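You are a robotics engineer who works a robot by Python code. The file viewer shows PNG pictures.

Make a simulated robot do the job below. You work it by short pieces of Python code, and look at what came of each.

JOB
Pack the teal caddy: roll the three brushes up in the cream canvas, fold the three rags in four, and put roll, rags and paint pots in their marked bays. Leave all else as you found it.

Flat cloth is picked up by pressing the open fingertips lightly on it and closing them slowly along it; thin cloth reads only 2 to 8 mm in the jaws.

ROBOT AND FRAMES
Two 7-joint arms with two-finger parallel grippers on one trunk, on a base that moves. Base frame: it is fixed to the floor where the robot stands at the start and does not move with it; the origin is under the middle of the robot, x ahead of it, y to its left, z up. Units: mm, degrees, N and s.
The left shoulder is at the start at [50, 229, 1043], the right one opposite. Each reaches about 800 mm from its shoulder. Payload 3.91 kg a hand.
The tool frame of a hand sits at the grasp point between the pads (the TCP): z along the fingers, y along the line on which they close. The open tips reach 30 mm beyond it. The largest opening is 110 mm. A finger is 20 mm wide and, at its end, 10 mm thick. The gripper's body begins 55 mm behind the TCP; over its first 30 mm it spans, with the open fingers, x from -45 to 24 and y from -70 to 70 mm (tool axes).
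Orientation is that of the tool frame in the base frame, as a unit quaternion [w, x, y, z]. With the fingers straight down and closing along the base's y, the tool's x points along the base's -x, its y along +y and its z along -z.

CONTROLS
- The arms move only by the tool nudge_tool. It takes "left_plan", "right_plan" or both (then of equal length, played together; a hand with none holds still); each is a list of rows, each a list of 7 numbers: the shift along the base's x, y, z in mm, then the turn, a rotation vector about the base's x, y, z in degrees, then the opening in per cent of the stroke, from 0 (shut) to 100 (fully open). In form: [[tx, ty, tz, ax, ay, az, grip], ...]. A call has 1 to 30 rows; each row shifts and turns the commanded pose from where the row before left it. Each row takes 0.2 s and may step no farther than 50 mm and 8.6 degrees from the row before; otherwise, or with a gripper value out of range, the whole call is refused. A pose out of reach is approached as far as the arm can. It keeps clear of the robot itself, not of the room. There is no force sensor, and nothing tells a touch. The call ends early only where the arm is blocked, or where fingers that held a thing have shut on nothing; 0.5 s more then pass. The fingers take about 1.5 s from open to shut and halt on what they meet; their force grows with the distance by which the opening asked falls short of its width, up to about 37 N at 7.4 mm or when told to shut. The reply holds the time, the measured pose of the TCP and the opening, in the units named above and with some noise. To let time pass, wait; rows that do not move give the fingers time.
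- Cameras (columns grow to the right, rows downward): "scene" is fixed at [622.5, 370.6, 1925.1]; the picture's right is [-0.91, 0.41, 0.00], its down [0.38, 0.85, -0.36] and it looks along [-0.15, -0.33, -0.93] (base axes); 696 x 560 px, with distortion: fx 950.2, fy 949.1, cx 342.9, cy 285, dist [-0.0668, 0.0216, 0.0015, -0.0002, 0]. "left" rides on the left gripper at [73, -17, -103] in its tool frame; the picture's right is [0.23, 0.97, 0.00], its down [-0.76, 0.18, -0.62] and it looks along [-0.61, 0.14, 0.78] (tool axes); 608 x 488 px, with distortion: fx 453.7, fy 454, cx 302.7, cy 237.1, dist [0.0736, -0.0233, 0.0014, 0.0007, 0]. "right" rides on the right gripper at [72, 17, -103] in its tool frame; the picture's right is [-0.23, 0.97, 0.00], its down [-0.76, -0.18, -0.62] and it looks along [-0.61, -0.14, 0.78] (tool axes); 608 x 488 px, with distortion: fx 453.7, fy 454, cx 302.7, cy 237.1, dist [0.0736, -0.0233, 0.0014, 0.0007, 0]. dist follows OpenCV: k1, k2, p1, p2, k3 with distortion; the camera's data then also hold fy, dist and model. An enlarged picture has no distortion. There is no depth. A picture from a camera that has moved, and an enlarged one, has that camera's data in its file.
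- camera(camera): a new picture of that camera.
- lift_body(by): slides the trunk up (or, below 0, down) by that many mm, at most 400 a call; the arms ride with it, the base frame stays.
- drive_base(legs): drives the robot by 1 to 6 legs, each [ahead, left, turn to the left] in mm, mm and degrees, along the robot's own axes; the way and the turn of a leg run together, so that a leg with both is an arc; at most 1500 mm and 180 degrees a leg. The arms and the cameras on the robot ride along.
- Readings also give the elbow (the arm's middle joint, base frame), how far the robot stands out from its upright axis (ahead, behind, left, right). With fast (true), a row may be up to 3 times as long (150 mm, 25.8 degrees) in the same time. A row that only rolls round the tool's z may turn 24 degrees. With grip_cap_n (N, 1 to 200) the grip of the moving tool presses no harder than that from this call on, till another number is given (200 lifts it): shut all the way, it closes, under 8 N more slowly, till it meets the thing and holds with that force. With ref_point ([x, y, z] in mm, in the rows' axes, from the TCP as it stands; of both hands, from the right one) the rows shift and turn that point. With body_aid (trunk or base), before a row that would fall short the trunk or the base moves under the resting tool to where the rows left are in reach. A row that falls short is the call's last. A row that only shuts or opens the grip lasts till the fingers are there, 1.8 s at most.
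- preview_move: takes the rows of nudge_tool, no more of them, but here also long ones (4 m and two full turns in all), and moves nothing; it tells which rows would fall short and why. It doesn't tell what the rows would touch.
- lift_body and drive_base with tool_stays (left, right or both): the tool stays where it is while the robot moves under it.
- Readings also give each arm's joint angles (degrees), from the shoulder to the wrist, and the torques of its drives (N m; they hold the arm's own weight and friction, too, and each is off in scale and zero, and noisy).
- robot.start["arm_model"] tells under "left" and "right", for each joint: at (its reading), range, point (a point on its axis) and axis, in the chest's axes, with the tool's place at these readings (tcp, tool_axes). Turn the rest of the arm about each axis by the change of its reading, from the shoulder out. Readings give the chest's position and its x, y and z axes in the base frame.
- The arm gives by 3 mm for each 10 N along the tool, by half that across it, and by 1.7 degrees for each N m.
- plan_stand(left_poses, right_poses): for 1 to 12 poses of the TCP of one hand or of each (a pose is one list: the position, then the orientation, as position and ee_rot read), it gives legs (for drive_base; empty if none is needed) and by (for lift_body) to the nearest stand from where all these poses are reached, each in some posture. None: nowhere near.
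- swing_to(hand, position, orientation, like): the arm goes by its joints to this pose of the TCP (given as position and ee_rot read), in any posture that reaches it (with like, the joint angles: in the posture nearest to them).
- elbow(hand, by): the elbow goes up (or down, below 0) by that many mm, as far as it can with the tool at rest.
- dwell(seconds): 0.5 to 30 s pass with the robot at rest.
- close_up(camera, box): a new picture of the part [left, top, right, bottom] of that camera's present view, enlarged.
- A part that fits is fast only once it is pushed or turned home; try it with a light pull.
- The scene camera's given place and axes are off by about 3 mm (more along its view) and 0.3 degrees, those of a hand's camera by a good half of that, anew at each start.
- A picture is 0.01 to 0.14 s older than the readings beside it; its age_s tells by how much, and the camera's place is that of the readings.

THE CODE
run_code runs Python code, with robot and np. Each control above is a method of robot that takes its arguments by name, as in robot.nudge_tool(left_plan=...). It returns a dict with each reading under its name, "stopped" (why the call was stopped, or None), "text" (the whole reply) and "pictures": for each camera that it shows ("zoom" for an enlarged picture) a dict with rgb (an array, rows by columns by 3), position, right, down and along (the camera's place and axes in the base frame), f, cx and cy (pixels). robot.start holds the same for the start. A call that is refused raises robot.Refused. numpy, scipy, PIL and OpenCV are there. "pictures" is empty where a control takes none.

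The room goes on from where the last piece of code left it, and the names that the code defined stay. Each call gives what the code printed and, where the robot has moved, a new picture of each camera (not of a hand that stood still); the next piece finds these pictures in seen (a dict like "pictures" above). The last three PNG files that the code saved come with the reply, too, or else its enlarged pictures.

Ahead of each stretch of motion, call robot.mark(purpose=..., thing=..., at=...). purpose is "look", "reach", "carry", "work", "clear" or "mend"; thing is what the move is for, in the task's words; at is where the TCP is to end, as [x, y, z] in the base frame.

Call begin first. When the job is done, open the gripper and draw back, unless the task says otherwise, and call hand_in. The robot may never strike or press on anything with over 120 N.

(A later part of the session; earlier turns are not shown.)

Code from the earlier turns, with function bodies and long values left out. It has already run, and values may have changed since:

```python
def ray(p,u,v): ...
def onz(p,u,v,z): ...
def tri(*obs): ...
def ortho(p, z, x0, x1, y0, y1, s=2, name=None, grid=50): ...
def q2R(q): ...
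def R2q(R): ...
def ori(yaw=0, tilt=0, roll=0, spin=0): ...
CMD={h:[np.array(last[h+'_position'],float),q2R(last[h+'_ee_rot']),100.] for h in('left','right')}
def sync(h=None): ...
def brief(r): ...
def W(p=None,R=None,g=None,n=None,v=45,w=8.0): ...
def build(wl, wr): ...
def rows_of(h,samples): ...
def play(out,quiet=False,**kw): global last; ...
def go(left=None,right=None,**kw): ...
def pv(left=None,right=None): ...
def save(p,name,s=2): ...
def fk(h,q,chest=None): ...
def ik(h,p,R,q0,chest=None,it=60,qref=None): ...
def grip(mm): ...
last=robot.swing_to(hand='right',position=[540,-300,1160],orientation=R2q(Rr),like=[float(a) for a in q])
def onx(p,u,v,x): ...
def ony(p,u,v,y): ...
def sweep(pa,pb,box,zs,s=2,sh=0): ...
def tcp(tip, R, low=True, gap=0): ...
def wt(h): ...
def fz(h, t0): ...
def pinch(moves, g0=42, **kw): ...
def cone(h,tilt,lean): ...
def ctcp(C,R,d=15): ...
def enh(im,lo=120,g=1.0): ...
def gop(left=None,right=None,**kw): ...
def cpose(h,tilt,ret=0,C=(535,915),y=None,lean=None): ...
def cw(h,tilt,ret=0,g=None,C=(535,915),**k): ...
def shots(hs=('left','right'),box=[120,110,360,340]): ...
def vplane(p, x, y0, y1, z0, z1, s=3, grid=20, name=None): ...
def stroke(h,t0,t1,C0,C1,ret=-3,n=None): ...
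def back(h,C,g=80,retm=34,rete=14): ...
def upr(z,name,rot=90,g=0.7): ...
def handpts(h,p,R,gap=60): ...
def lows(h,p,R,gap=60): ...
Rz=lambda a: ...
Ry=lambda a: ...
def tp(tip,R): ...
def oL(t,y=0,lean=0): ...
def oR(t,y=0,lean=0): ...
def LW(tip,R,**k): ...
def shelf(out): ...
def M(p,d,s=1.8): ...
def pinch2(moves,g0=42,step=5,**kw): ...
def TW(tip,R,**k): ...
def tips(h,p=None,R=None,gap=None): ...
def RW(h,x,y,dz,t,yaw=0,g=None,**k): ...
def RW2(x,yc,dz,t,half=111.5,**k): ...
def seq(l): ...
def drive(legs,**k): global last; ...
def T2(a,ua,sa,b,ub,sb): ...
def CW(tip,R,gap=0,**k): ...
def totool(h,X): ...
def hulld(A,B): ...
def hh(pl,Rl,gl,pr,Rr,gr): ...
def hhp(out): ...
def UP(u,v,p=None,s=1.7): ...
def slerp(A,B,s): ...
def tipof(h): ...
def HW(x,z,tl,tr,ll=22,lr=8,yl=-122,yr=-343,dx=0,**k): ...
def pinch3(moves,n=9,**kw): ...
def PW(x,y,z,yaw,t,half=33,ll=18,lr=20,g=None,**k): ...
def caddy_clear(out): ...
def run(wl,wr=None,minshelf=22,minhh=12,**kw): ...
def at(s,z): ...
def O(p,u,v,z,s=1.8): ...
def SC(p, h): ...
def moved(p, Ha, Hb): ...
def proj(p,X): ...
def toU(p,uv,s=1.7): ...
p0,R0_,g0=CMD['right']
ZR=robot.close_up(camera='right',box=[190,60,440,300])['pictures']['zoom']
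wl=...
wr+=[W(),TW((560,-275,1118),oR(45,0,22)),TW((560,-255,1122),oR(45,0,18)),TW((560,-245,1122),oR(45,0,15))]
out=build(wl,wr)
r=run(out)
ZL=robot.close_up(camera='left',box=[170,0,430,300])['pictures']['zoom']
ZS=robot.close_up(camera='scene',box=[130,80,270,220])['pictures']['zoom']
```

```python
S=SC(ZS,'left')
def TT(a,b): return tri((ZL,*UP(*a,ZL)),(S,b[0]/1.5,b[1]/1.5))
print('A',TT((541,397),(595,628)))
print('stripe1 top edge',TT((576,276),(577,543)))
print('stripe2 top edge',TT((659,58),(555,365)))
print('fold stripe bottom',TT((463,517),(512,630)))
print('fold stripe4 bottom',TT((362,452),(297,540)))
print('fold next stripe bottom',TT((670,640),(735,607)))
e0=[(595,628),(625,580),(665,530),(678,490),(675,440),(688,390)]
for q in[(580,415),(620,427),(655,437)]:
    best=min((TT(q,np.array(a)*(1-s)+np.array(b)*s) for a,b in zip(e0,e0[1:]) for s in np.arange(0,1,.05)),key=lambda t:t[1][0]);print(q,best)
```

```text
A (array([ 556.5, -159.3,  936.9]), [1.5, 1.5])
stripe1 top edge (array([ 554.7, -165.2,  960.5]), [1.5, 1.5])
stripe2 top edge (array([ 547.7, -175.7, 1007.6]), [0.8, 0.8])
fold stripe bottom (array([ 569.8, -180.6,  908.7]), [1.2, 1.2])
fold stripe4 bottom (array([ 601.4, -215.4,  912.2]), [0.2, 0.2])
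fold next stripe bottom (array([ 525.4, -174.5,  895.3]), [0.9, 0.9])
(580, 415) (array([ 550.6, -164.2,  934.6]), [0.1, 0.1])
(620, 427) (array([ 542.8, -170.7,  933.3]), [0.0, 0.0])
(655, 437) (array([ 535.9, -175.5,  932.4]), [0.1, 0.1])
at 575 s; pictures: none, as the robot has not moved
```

```python
Hr0=(np.array(last['right_position']),q2R(last['right_ee_rot']));ZL0=ZL
tipR=np.array([585,-262,1116.]);RH=oR(45,47,15)
Rm=Rz(47);t0=tipof('right')
f=lambda X:tipR+Rm.apply(np.array(X)-t0)
A1=f([556.5,-159.3,936.9]);E1=f([535.9,-175.5,932.4]);print(A1.round(1),E1.round(1))
RC=oL(0,-4,72);a=RC.apply([0,0,1])
robot.mark(purpose='reach',thing='orange rag (next corner)',at=list((A1-8*a+[0,0,9]).round()))
wl=[TW((540,-100,948),oL(0,-2,66),g=grip(28),w=5),TW(A1-55*a+[0,0,4],RC,g=grip(24),w=5)]
wr=[TW((572,-254,1119),oR(45,24,15),w=5),TW(tipR,RH,w=4)]
out=build(wl,wr);shelf(out);hhp(out)
r=run(out)
```

```text
[ 519.9 -206.1  930.9] [ 517.7 -232.2  926.4]
left shelf clearance 144
right shelf clearance 47
hand-hand (185, 'fing', 'fing', 10)
11 rows; every row is in reach
t 577.6 stopped None
 left [525.9, -126.1, 960.5] (cmd [525.6, -125.5, 961.2], ang err 0.2) gap 23.8 J [88, 66, -92, 114, 156, -48, -77] elbow [323.0, 264.0, 1036.1]
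 right [576.8, -281.6, 1136.4] (cmd [576.7, -282.3, 1136.5], ang err 0.2) gap 1.7 J [104, 38, -65, 102, 107, -73, -72] elbow [424.9, -647.1, 1111.2]
 base [128.3, -237.9, 0.1] chest [129.4, -240.7, 1041.4]
at 578 s; pictures: scene, right, left
```

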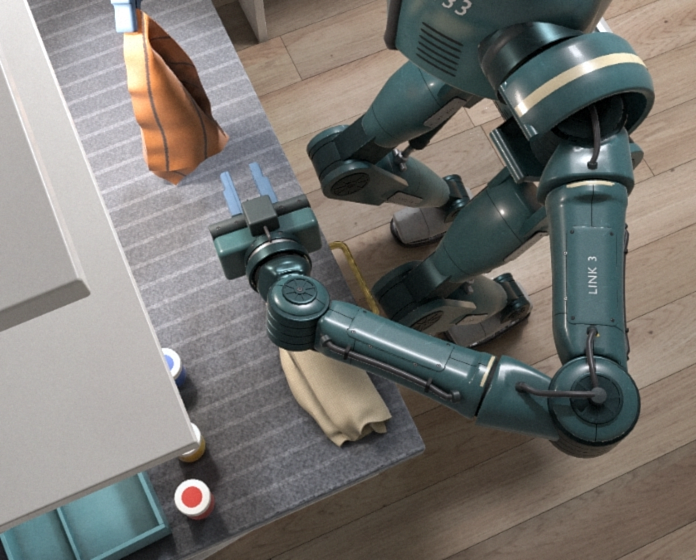

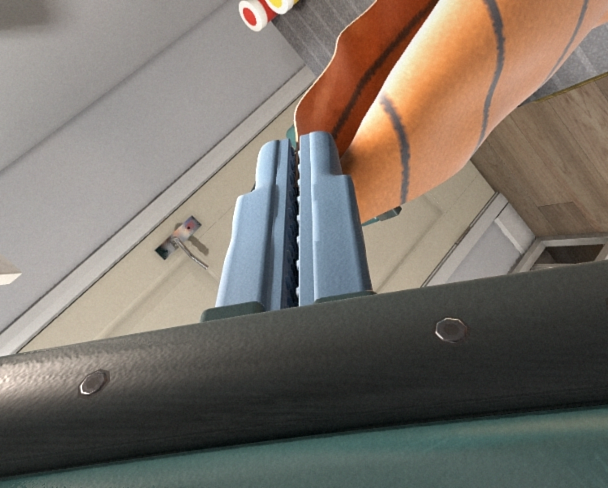

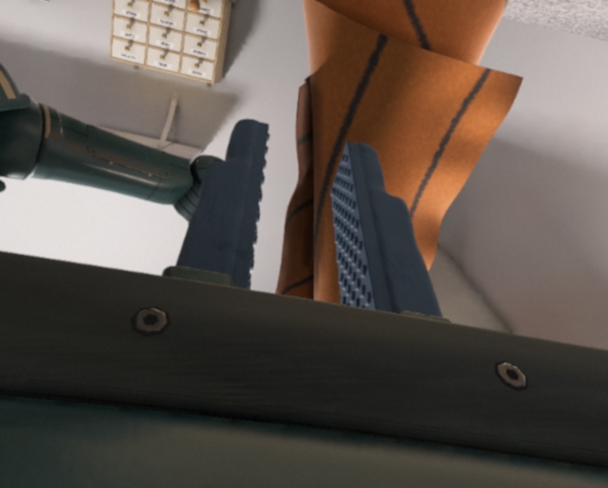

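```python
ZL=robot.close_up(camera='left',box=[170,20,430,300])['pictures']['zoom'];upr(ZL,'a.png',180,0.8)
ZS=robot.close_up(camera='scene',box=[140,60,280,200])['pictures']['zoom'];save(ZS,'b.png',1.5)
print(toU(ZL,proj(ZL,A1)),toU(ZL,proj(ZL,E1)),proj(SC(ZS,'left'),A1)*1.5)
```

```text
[503. 622.] [512. 661.] [619.45506374 507.33855999]
at 579 s; pictures: a.png, b.png
```

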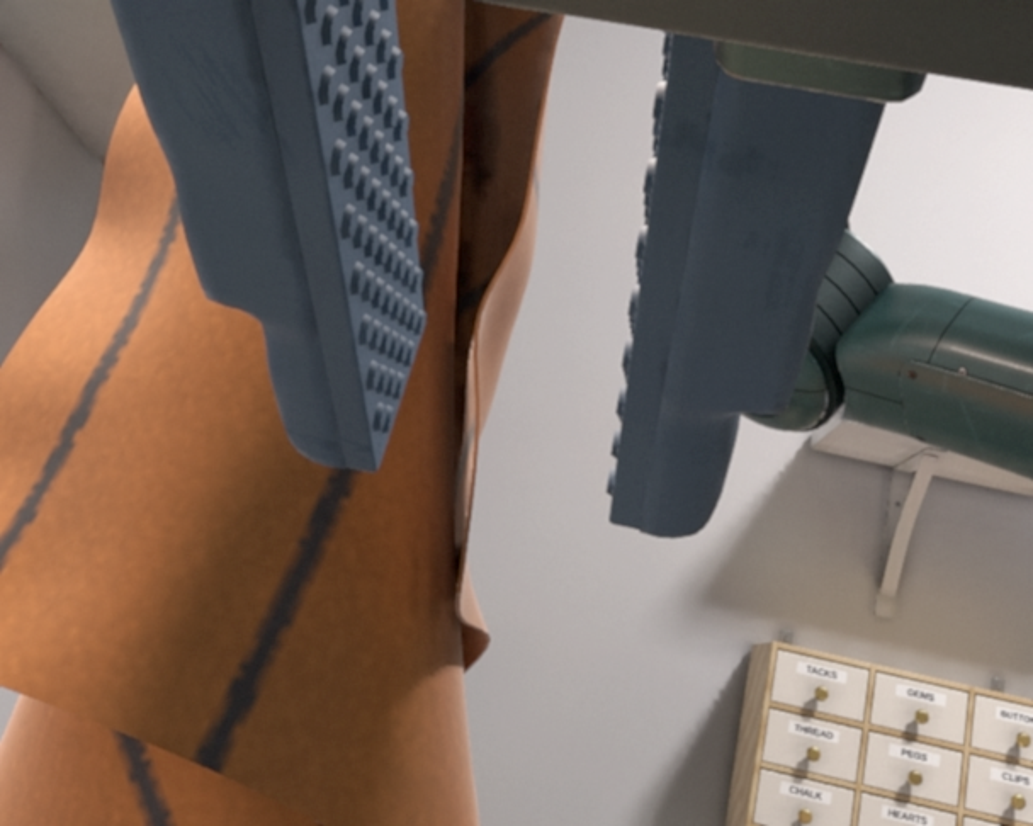

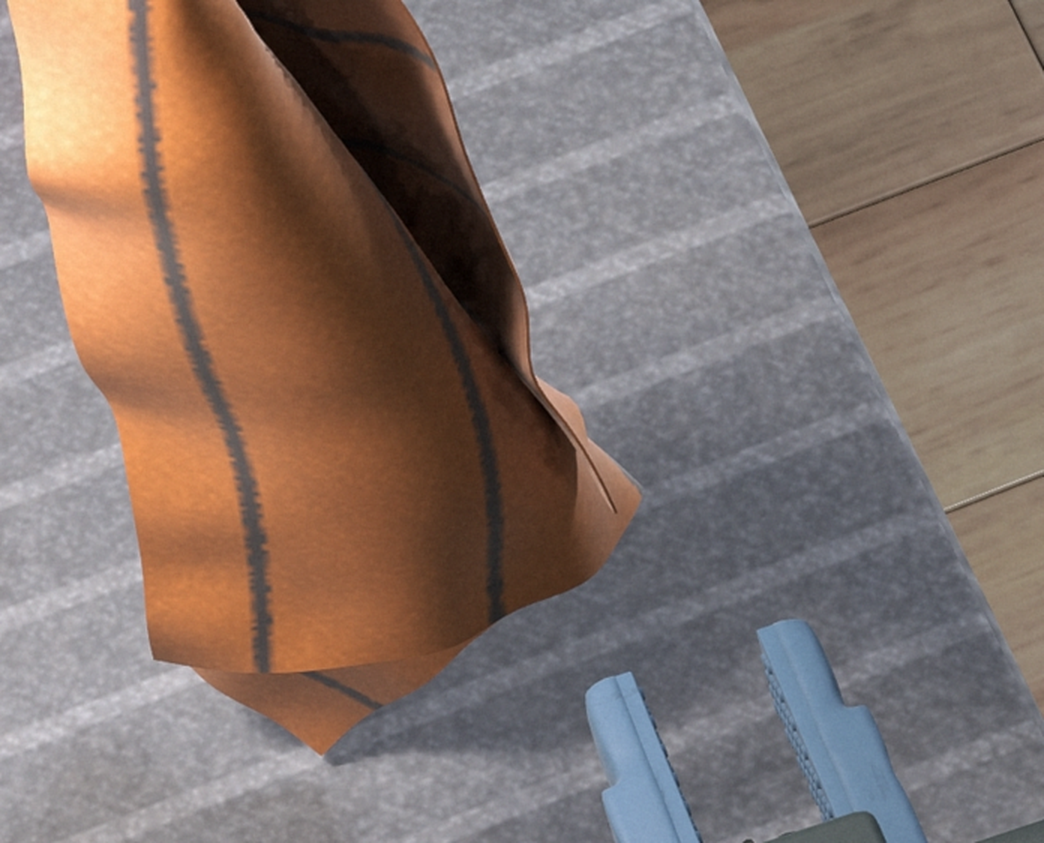

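```python
Z2=robot.close_up(camera='left',box=[260,40,360,200])['pictures']['zoom'];upr(Z2,'a.png',180,0.8)
Hr1=(np.array(last['right_position']),q2R(last['right_ee_rot']))
S=SC(ZS,'left');Zm=moved(ZL0,Hr0,Hr1)
print('A scene+old',tri((Zm,*UP(541,397,ZL0)),(S,615/1.5,512/1.5)))
for v in (500,540,580,620): print(v,tri((ZL,*UP(467,v,ZL)),(S,615/1.5,512/1.5)))
print('stripe bottom',tri((ZL,*UP(205,768,ZL)),(S,497/1.5,622/1.5)))
print(tipof('left'))
```

```text
A scene+old (array([ 521. , -205.9,  930.5]), [0.2, 0.2])
500 (array([ 525.4, -196.7,  945.7]), [2.8, 2.8])
540 (array([ 524.6, -199.6,  940.6]), [2.5, 2.5])
580 (array([ 523.9, -202.6,  935.5]), [2.3, 2.3])
620 (array([ 523. , -205.6,  930.3]), [2.0, 2.0])
stripe bottom (array([ 552.7, -205.9,  904.2]), [3.0, 3.0])
[ 523.5848227  -153.93179003  951.89593469]
at 581 s; pictures: a.png
```

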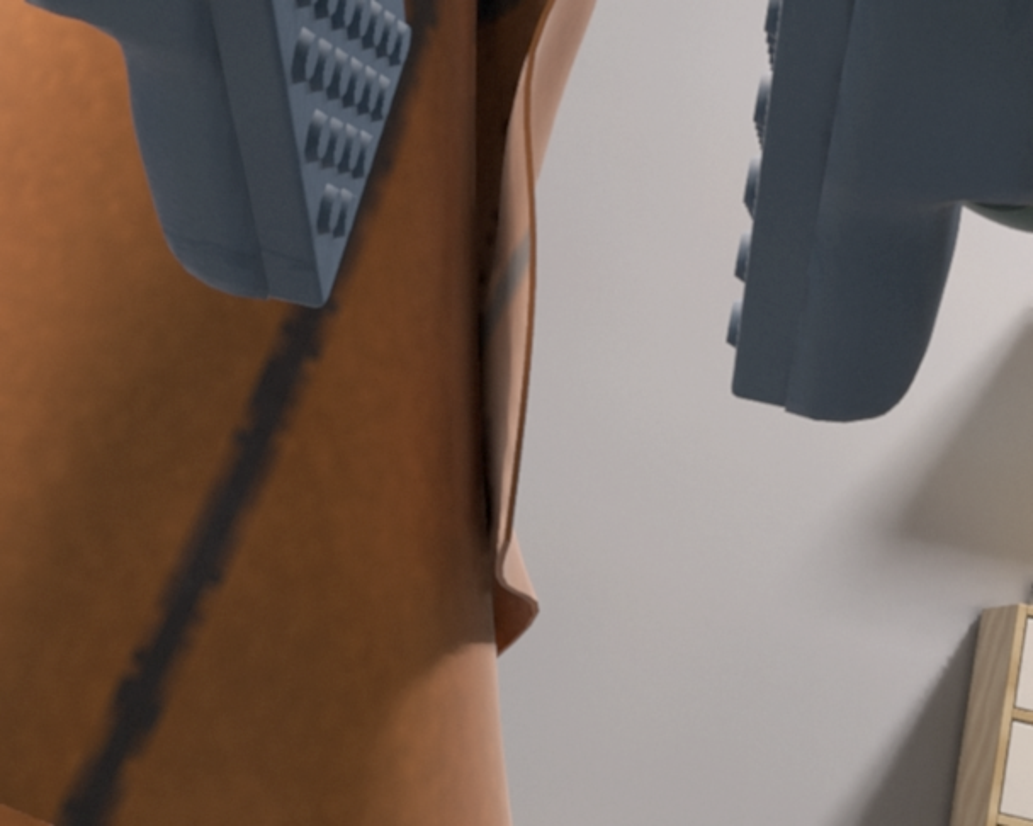

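```python
Tg=np.array([517.5,-227,936.]);a=RC.apply([0,0,1])
r=run([TW(Tg-35*a,RC,g=grip(21),v=18),TW(Tg,RC,v=9)])
Z2=robot.close_up(camera='left',box=[200,40,420,260])['pictures']['zoom'];upr(Z2,'a.png',180,0.8)
ZS=robot.close_up(camera='scene',box=[170,100,270,200])['pictures']['zoom'];save(ZS,'b.png',1.5)
```

```text
7 rows; every row is in reach
t 582.6 stopped None
 left [519.2, -199.3, 944.9] (cmd [519.5, -198.5, 945.3], ang err 0.2) gap 20.7 J [78, 56, -83, 117, 142, -37, -65] elbow [367.0, 232.9, 1005.0]
 right [576.7, -281.5, 1136.6] (cmd [576.7, -282.3, 1136.5], ang err 0.2) gap 1.7 J [104, 38, -65, 102, 107, -73, -72] elbow [425.1, -648.1, 1112.0]
 base [128.3, -237.9, 0.1] chest [129.4, -240.7, 1042.2]
at 583 s; pictures: scene, left, a.png, b.png
```

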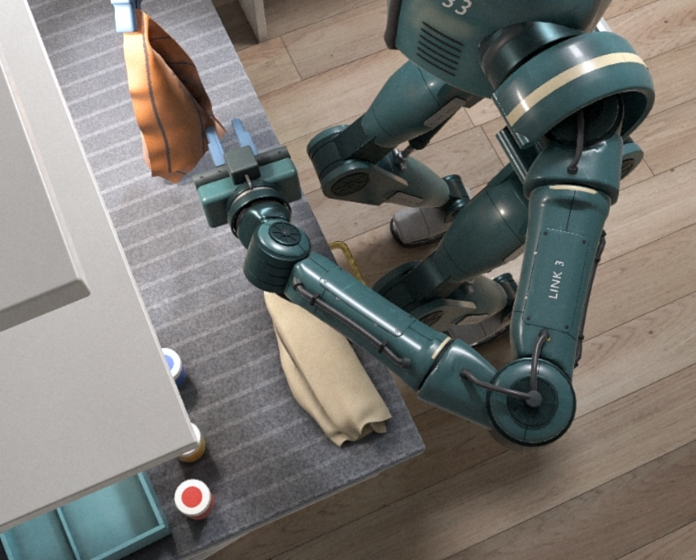

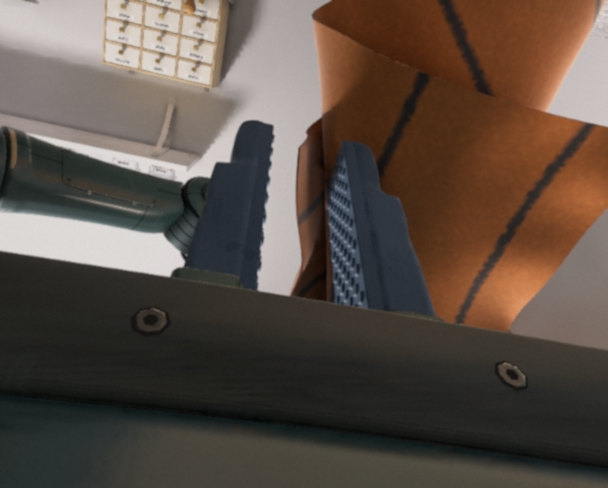

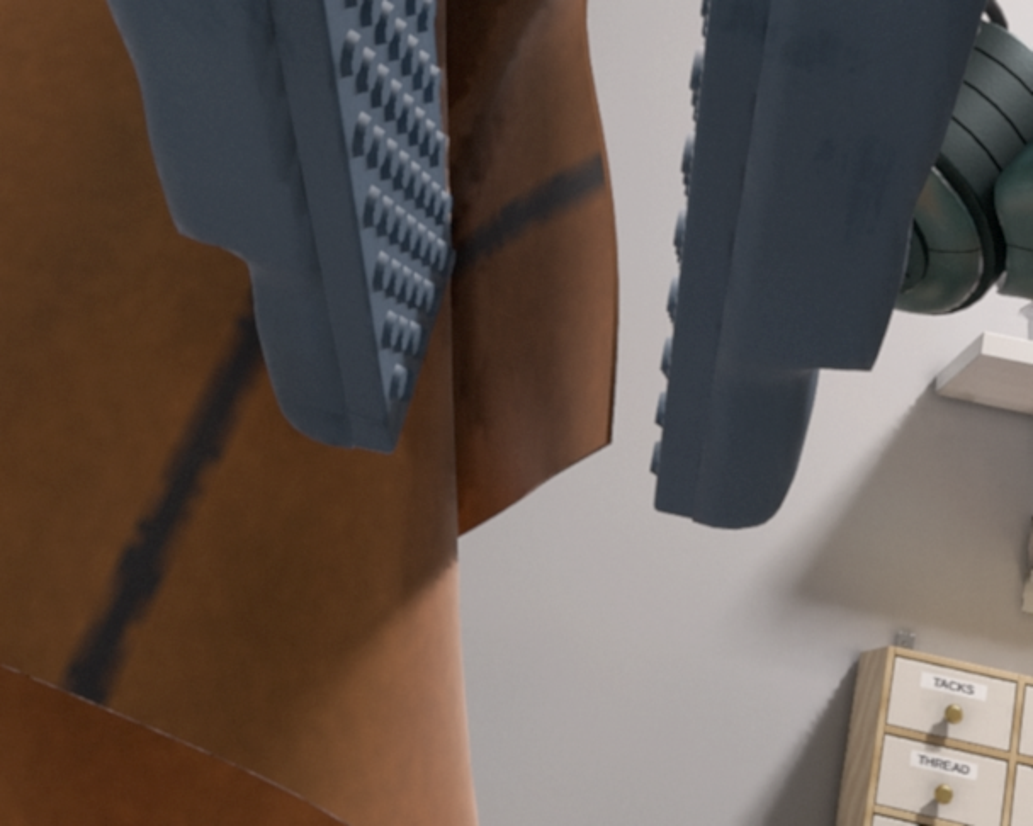

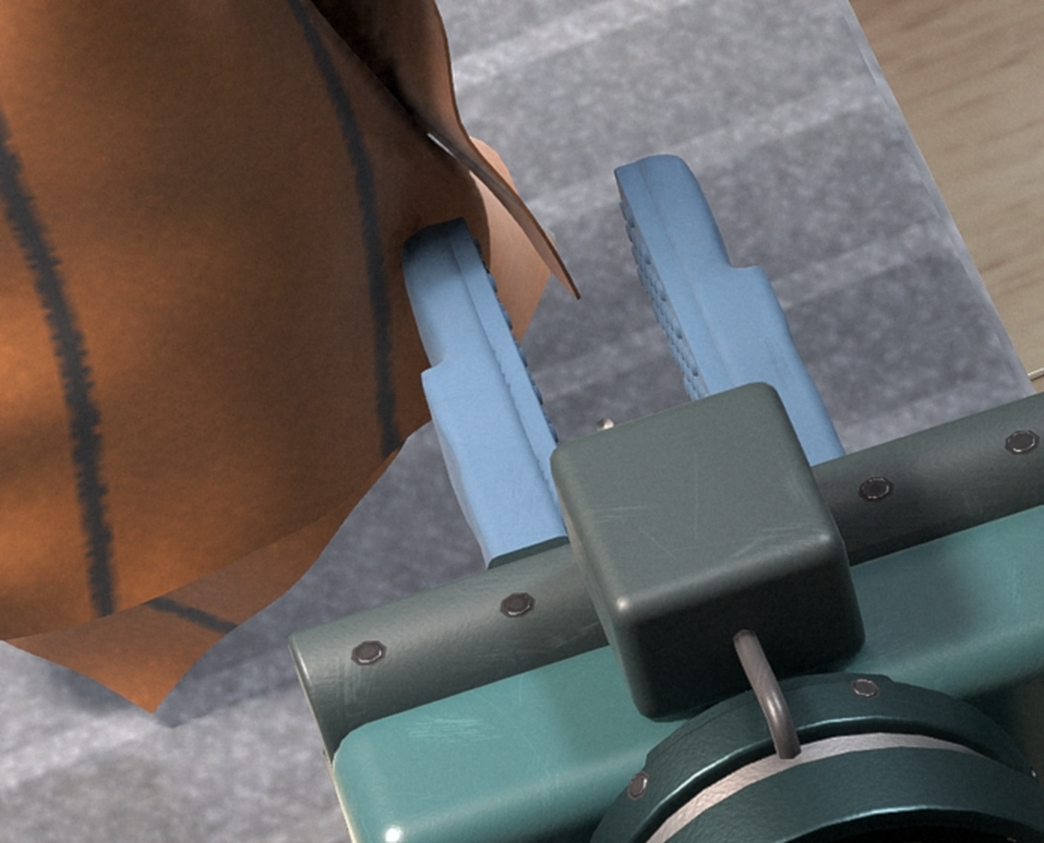

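```python
S=SC(ZS,'left')
pm=np.array(last['left_position']);Rm=q2R(last['left_ee_rot'])
def tl(X): return Rm.inv().apply(np.array(X)-pm).round(1)
X,e=tri((Z2,*UP(611,443,Z2)),(S,578/1.5,297/1.5));print('A',X,e,tl(X))
# fingertip corners as a check of the scene camera's offset
for t in([10,-10.3,30],[10,10.3,30],[-10,-10.3,30],[-10,10.3,30]):
    Xw=pm+Rm.apply(t);print(t,(proj(S,Xw)*1.5).round(),toU(Z2,proj(Z2,Xw)))
```

```text
A [ 512.2 -218.5  928.8] [2.3, 2.3] [ 9.2 -5.7 23.7]
[10, -10.3, 30] [614. 257.] [634. 495.]
[10, 10.3, 30] [477. 300.] [395. 444.]
[-10, -10.3, 30] [587. 153.] [677. 293.]
[-10, 10.3, 30] [448. 196.] [455. 250.]
at 583 s; pictures: none, as the robot has not moved
```

```python
Tg2=Tg+[-8,0,0]+19*a+[0,0,1]
r=run([TW(Tg+[-7,0,0]+4*a,RC,n=1),TW(Tg2,RC,v=9)])
Z2=robot.close_up(camera='left',box=[200,40,420,260])['pictures']['zoom'];upr(Z2,'a.png',180,0.8)
ZS=robot.close_up(camera='scene',box=[170,80,270,180])['pictures']['zoom'];save(ZS,'b.png',1.5)
```

```text
3 rows; every row is in reach
t 585.0 stopped None
 left [510.1, -217.2, 940.4] (cmd [510.2, -216.6, 940.4], ang err 0.3) gap 20.7 J [78, 53, -85, 118, 139, -34, -62] elbow [376.0, 226.0, 1004.1]
 right [576.8, -281.6, 1136.6] (cmd [576.7, -282.3, 1136.5], ang err 0.2) gap 1.7 J [104, 38, -65, 102, 107, -73, -72] elbow [425.1, -648.1, 1112.0]
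 base [128.3, -237.9, 0.1] chest [129.5, -240.7, 1042.2]
at 585 s; pictures: scene, left, a.png, b.png
```

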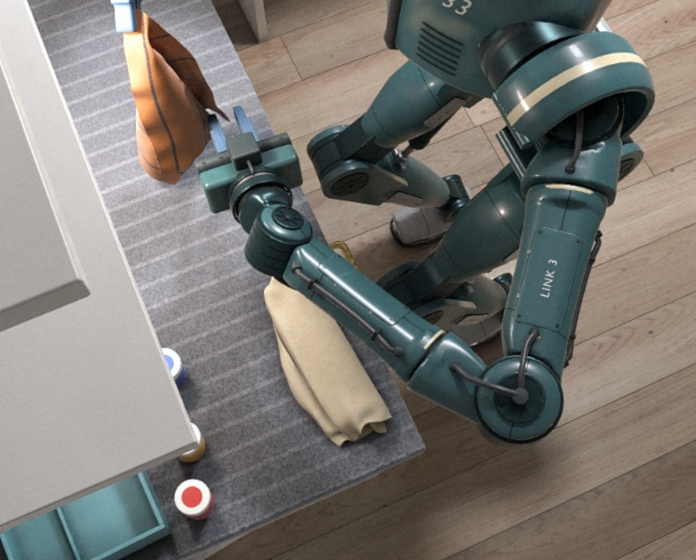

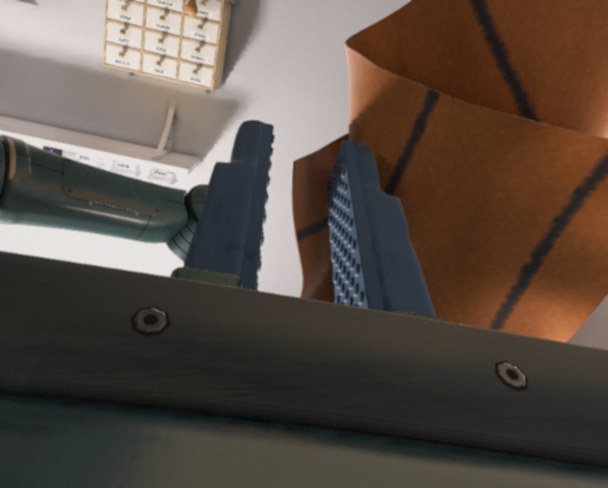

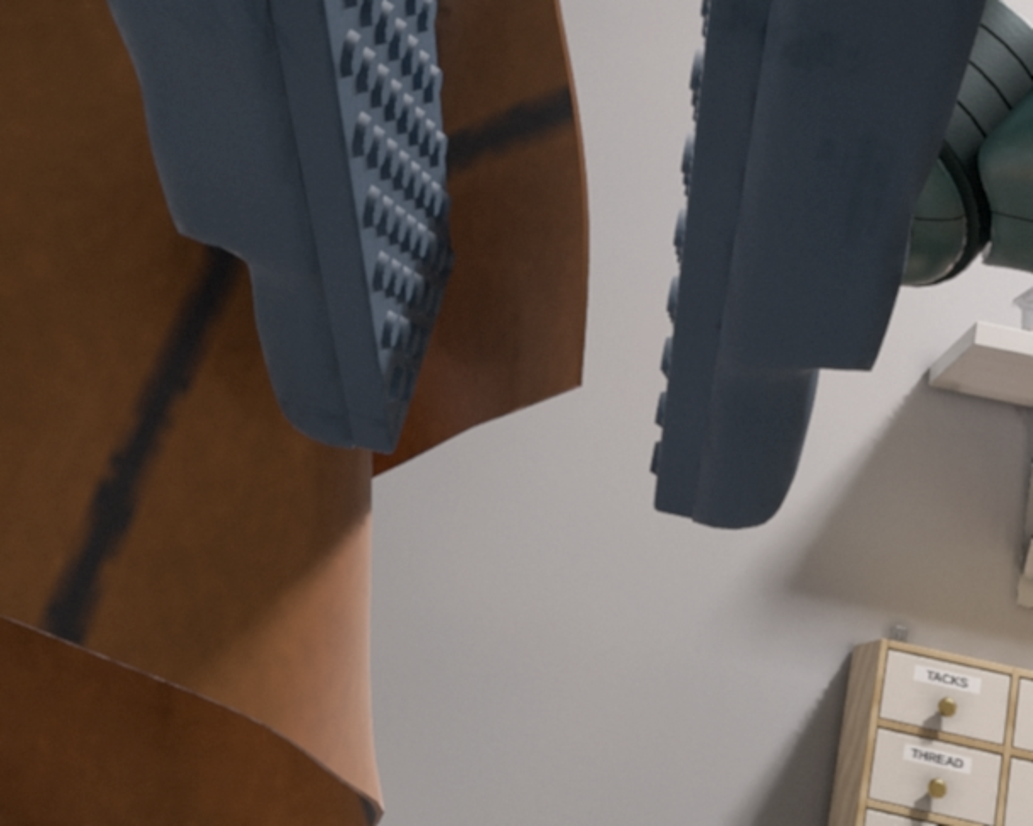

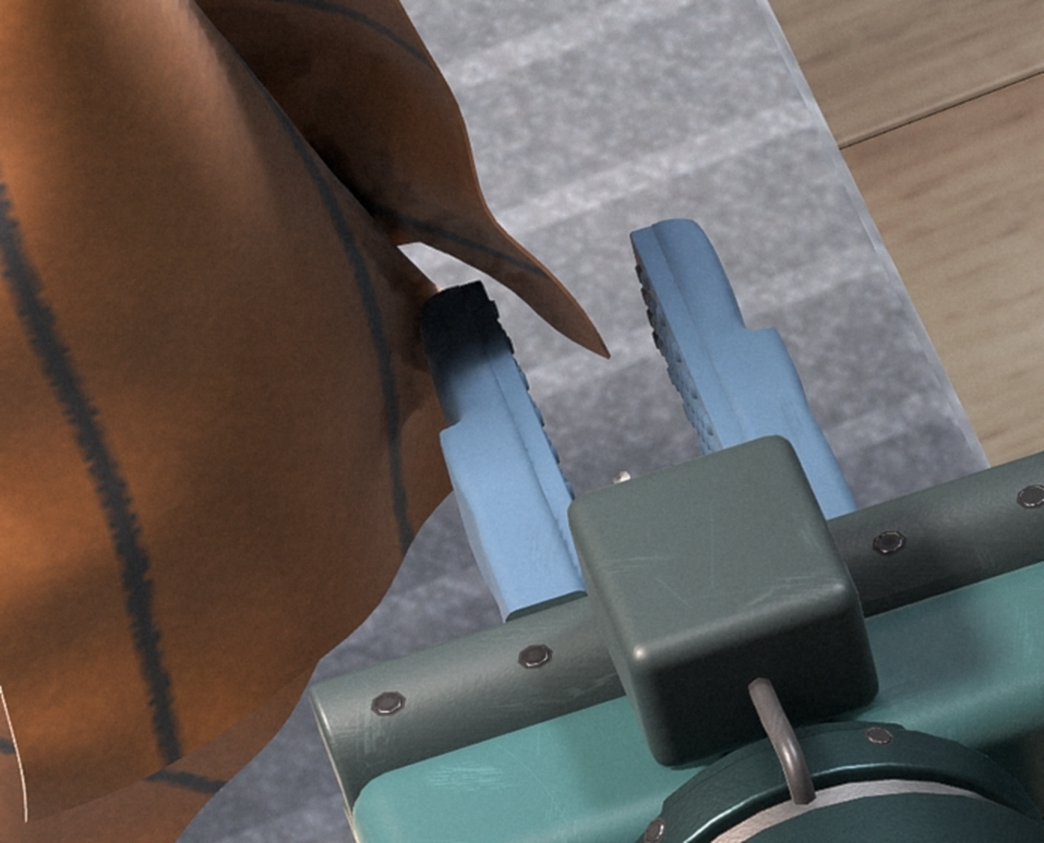

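```python
RC2=oL(0,26,72);a2=RC2.apply([0,0,1])
piv=tipof('left')+RC.apply([0,13,0])
T3=piv-RC2.apply([0,13,0])
r=run([TW(T3,RC2,w=6),TW(T3+7*a2+RC2.apply([0,-3,0])+[0,0,-1],RC2,n=2)])
Z2=robot.close_up(camera='left',box=[200,40,420,260])['pictures']['zoom'];upr(Z2,'a.png',180,0.8)
ZS=robot.close_up(camera='scene',box=[170,80,270,180])['pictures']['zoom'];save(ZS,'b.png',1.5)
```

```text
8 rows; every row is in reach
t 587.7 stopped None
 left [497.3, -233.4, 936.3] (cmd [497.2, -233.3, 937.2], ang err 0.4) gap 20.7 J [128, 36, -142, 139, 142, 31, -39] elbow [393.9, 158.9, 1187.1]
 right [576.7, -281.5, 1136.6] (cmd [576.7, -282.3, 1136.5], ang err 0.2) gap 1.7 J [104, 38, -65, 102, 107, -73, -72] elbow [425.1, -648.1, 1112.0]
 base [128.3, -237.9, 0.1] chest [129.4, -240.6, 1041.6]
at 588 s; pictures: scene, left, a.png, b.png
```

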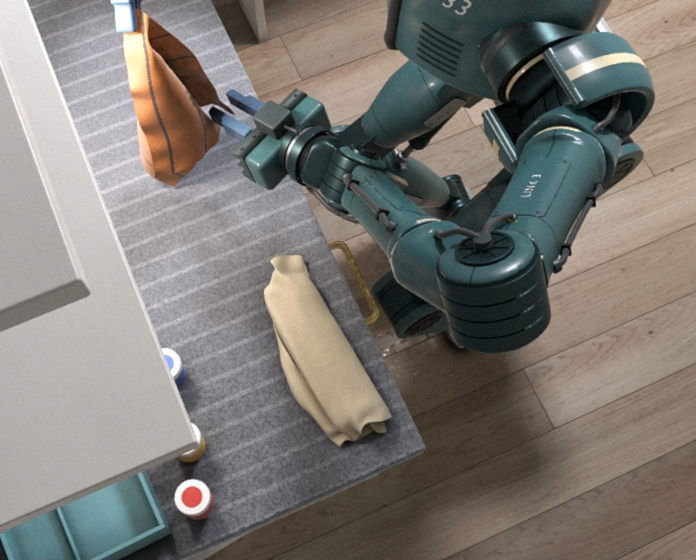

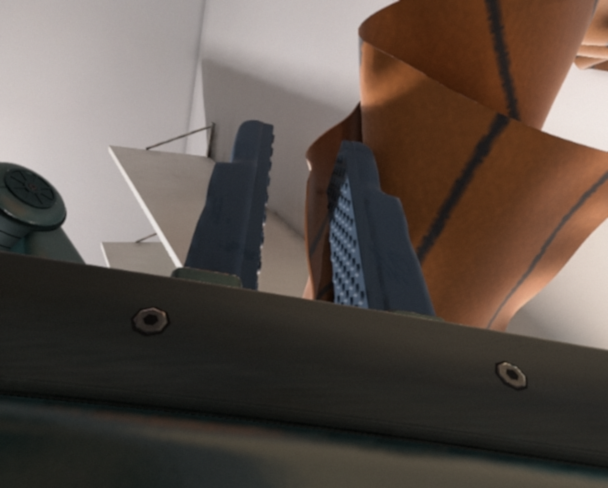

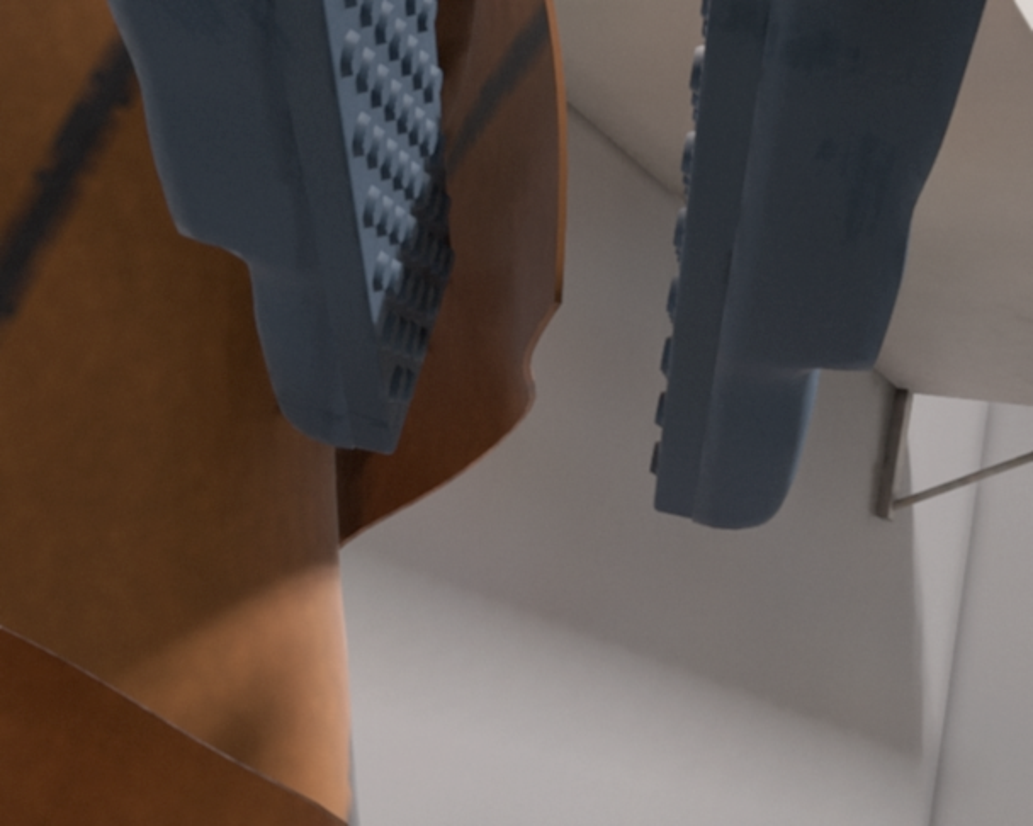

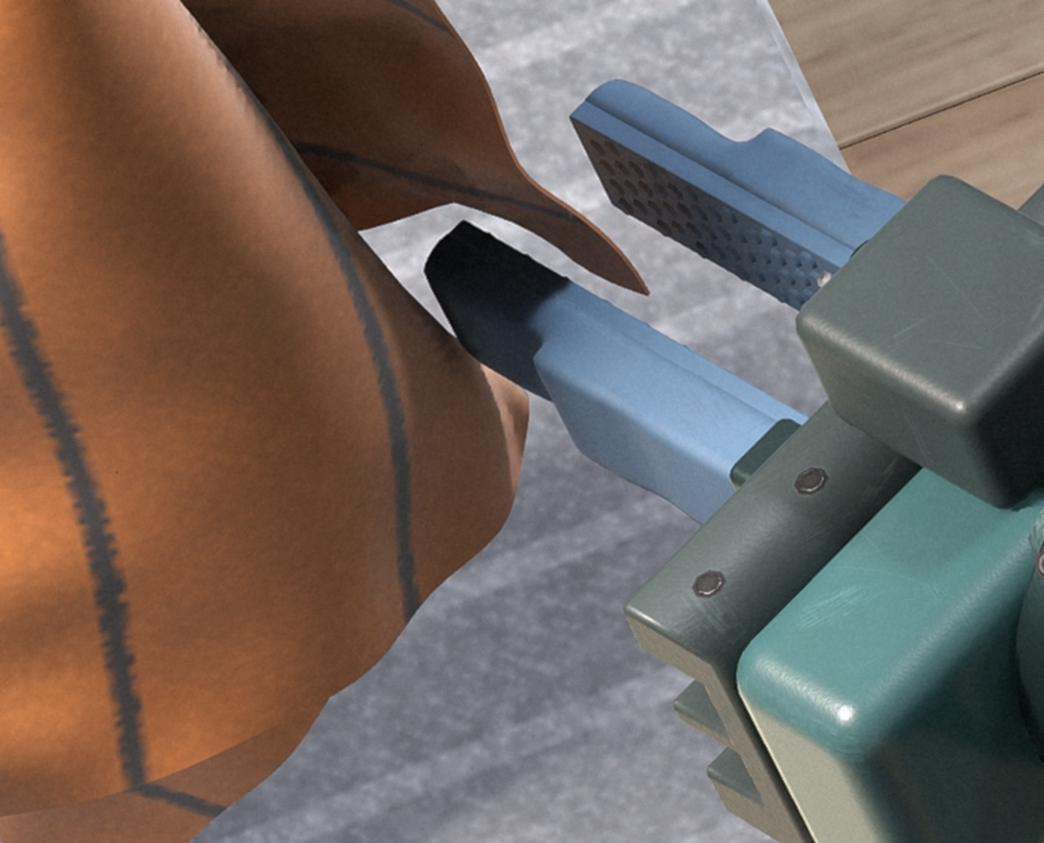

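```python
S=SC(ZS,'left');pm=np.array(last['left_position']);Rm=q2R(last['left_ee_rot'])
print((proj(S,pm+Rm.apply([-10,-10.3,30]))*1.5).round(),(proj(S,pm+Rm.apply([-10,10.3,30]))*1.5).round())
X,e=tri((Z2,*UP(560,302,Z2)),(S,(649-22)/1.5,(294-18)/1.5));print('A',X,e,tl(X))
p0,R0_,g0=CMD['left']
r=play({'left':[(p0,R0_,0)]})
Z2=robot.close_up(camera='left',box=[200,40,420,260])['pictures']['zoom'];upr(Z2,'a.png',180,0.8)
```

```text
[534. 141.] [437. 235.]
A [ 497.8 -243.6  929.6] [1.0, 1.0] [ 3.5 -4.  11. ]
t 589.2 stopped None
 left [497.1, -233.5, 936.4] (cmd [497.2, -233.3, 937.2], ang err 0.4) gap 1.7 J [128, 36, -142, 139, 142, 31, -39] elbow [393.9, 158.9, 1187.1]
 right [576.8, -281.6, 1136.6] (cmd [576.7, -282.3, 1136.5], ang err 0.2) gap 1.7 J [104, 38, -65, 102, 107, -73, -72] elbow [425.1, -648.1, 1112.0]
 base [128.3, -237.9, 0.1] chest [129.4, -240.7, 1041.6]
at 589 s; pictures: scene, left, a.png
```

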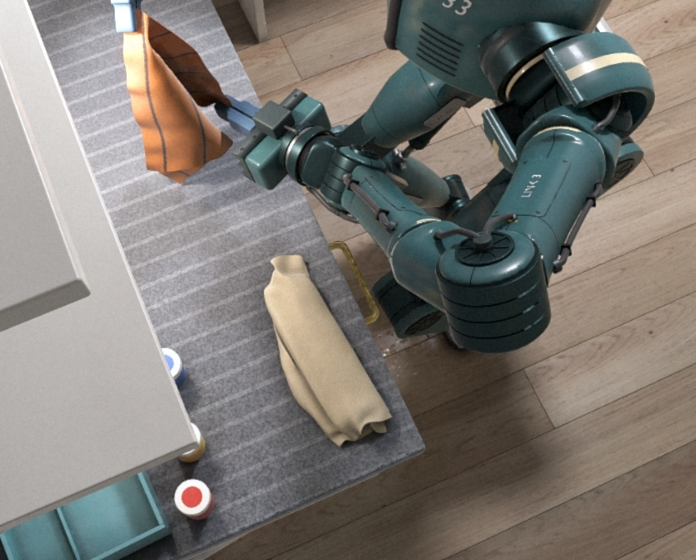

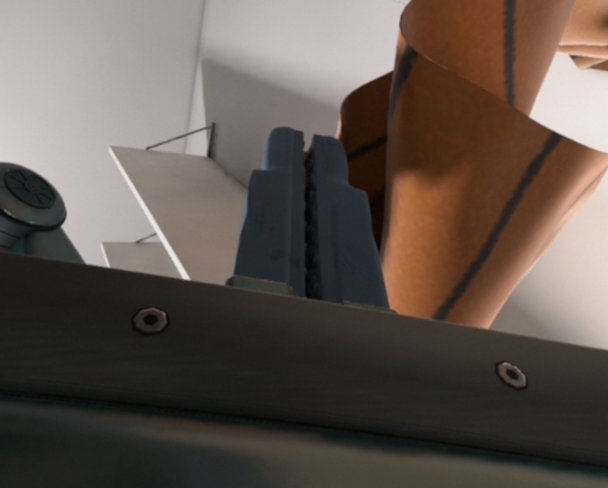

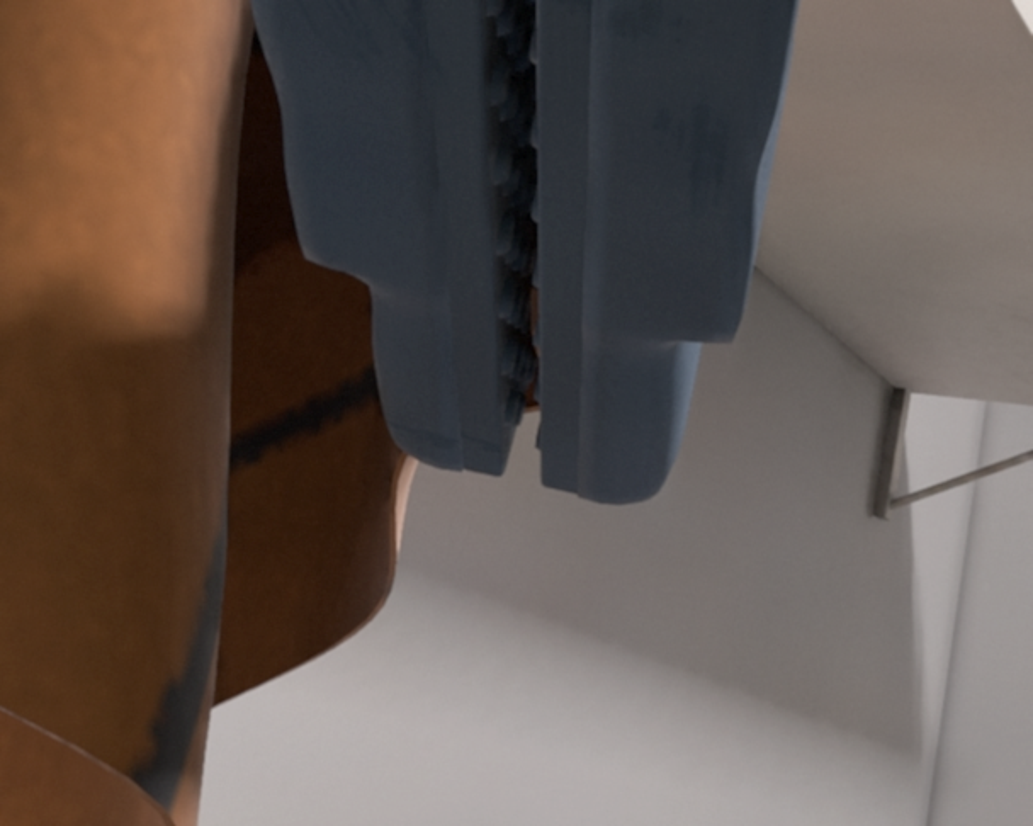

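```python
YAW=18;c0=np.array([590,-240,0.]);eS=Rz(YAW).apply([1,0,0]);nS=Rz(YAW).apply([0,1,0])
def AW(s,z,tl_,tr_=None,hl=112,hr=106,ll=10,lr=10,ds=0,**k):
    tr_=tl_ if tr_ is None else tr_
    return TW(c0+(s+ds)*eS+hl*nS+[0,0,z+1],oL(tl_,YAW,ll),**k),TW(c0+(s-ds)*eS-hr*nS+[0,0,z-1],oR(tr_,YAW,lr),**k)
robot.mark(purpose='work',thing='orange rag (spread it)',at=[535,-135,1105])
a1,b1=AW(0,1085,45,hl=108,hr=102,v=22,w=6)
wl=[TW((512,-205,965),oL(10,24,55),v=22,w=6),TW((530,-155,1025),oL(28,21,32),v=22,w=6),a1]
wr=[TW((595,-285,1112),oR(45,38,14),v=22),TW((610,-315,1100),oR(45,27,12),v=22),b1]
out=build(wl,wr);shelf(out);hhp(out)
def spacing(out): print([round(np.linalg.norm((a[0]+a[1].apply([0,0,30]))-(b[0]+b[1].apply([0,0,30])))) for a,b in zip(out['left'],out['right'])])
spacing(out)
r=run(out)
if r: P=shots(box=[60,0,360,260])
```

```text
left shelf clearance 119
right shelf clearance 46
hand-hand (147, 'body', 'body', 13)
[195, 190, 187, 187, 183, 182, 184, 188, 194, 194, 196, 199, 204, 210]
14 rows; left hand would fall short: row 4, 5, 6, 7, 8, 9, 10, 11, 12, 13, 14 (row 4: joint 3, 5 at its end (1 is at the shoulder); short by 18.0 mm and 5.0 degrees; another posture of the arm reaches the last pose; with body_aid the robot looks for a place from which the rows are in reach)
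NOT RUN
at 589 s; pictures: scene
```

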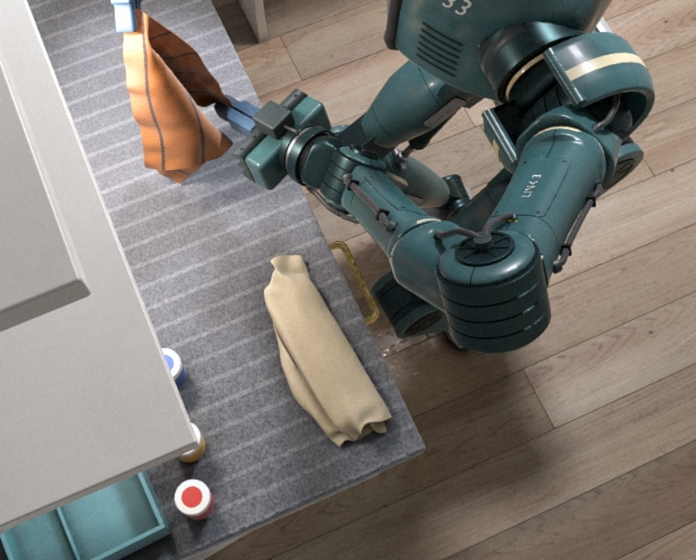

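```python
for y1,l1,p1 in[(-4,70,(525,-222,945)),(-10,66,(535,-205,950)),(0,60,(540,-200,950))]:
    wl=[TW(p1,oL(0,y1,l1),v=22,w=6),TW((548,-160,1010),oL(15,0,40),v=22,w=6),a1]
    wr=[TW((592,-280,1112),oR(45,38,14),v=22),TW((608,-310,1100),oR(45,27,12),v=22),b1]
    out=build(wl,wr);spacing(out);pv(out)
```

```text
[199, 196, 193, 191, 190, 189, 183, 179, 177, 178, 180, 185, 185, 185, 187, 189, 191, 195, 199, 204, 210]
21 rows; every row is in reach
[198, 195, 192, 190, 188, 187, 187, 183, 180, 179, 179, 181, 185, 185, 185, 187, 189, 191, 195, 199, 204, 210]
22 rows; every row is in reach
[197, 192, 189, 188, 188, 183, 180, 180, 181, 185, 185, 185, 187, 189, 191, 195, 199, 204, 210]
19 rows; every row is in reach
at 590 s; pictures: scene
```

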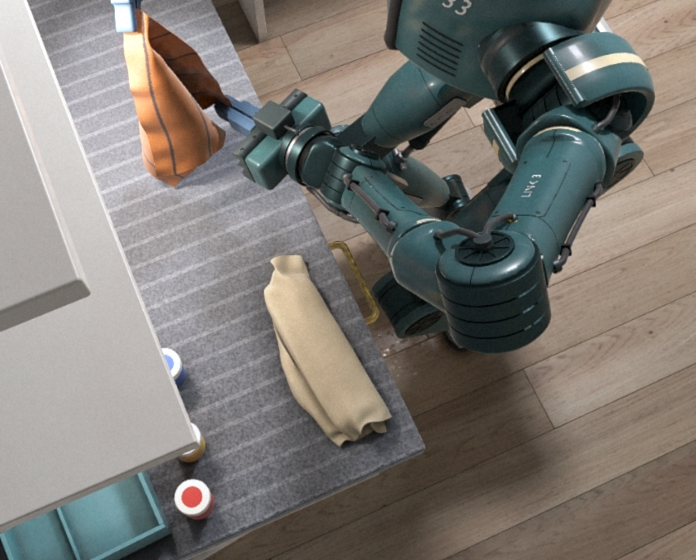

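```python
wl=[TW((515,-200,950),oL(0,-4,64),v=22,w=6),TW((532,-155,1010),oL(15,0,40),v=22,w=6),a1]
wr=[TW((592,-280,1112),oR(45,38,14),v=22),TW((608,-310,1100),oR(45,27,12),v=22),b1]
out=build(wl,wr);spacing(out)
r=run(out)
if r: P=shots(box=[60,0,360,260])
```

```text
[199, 197, 195, 194, 195, 196, 192, 189, 189, 191, 195, 194, 193, 193, 194, 196, 198, 201, 205, 210]
20 rows; every row is in reach
t 594.7 stopped None
 left [534.6, -139.0, 1106.4] (cmd [535.1, -138.8, 1106.9], ang err 0.3) gap 1.7 J [144, 34, -103, 123, 91, -82, 11] elbow [338.9, 144.9, 1258.0]
 right [604.0, -347.5, 1104.0] (cmd [603.3, -348.4, 1104.9], ang err 0.1) gap 1.7 J [109, 46, -74, 114, 86, -76, -40] elbow [394.1, -680.9, 1120.0]
 base [128.3, -237.9, 0.1] chest [129.5, -240.6, 1042.3]
at 596 s; pictures: scene, right, left, a.png, b.png, c.png
```

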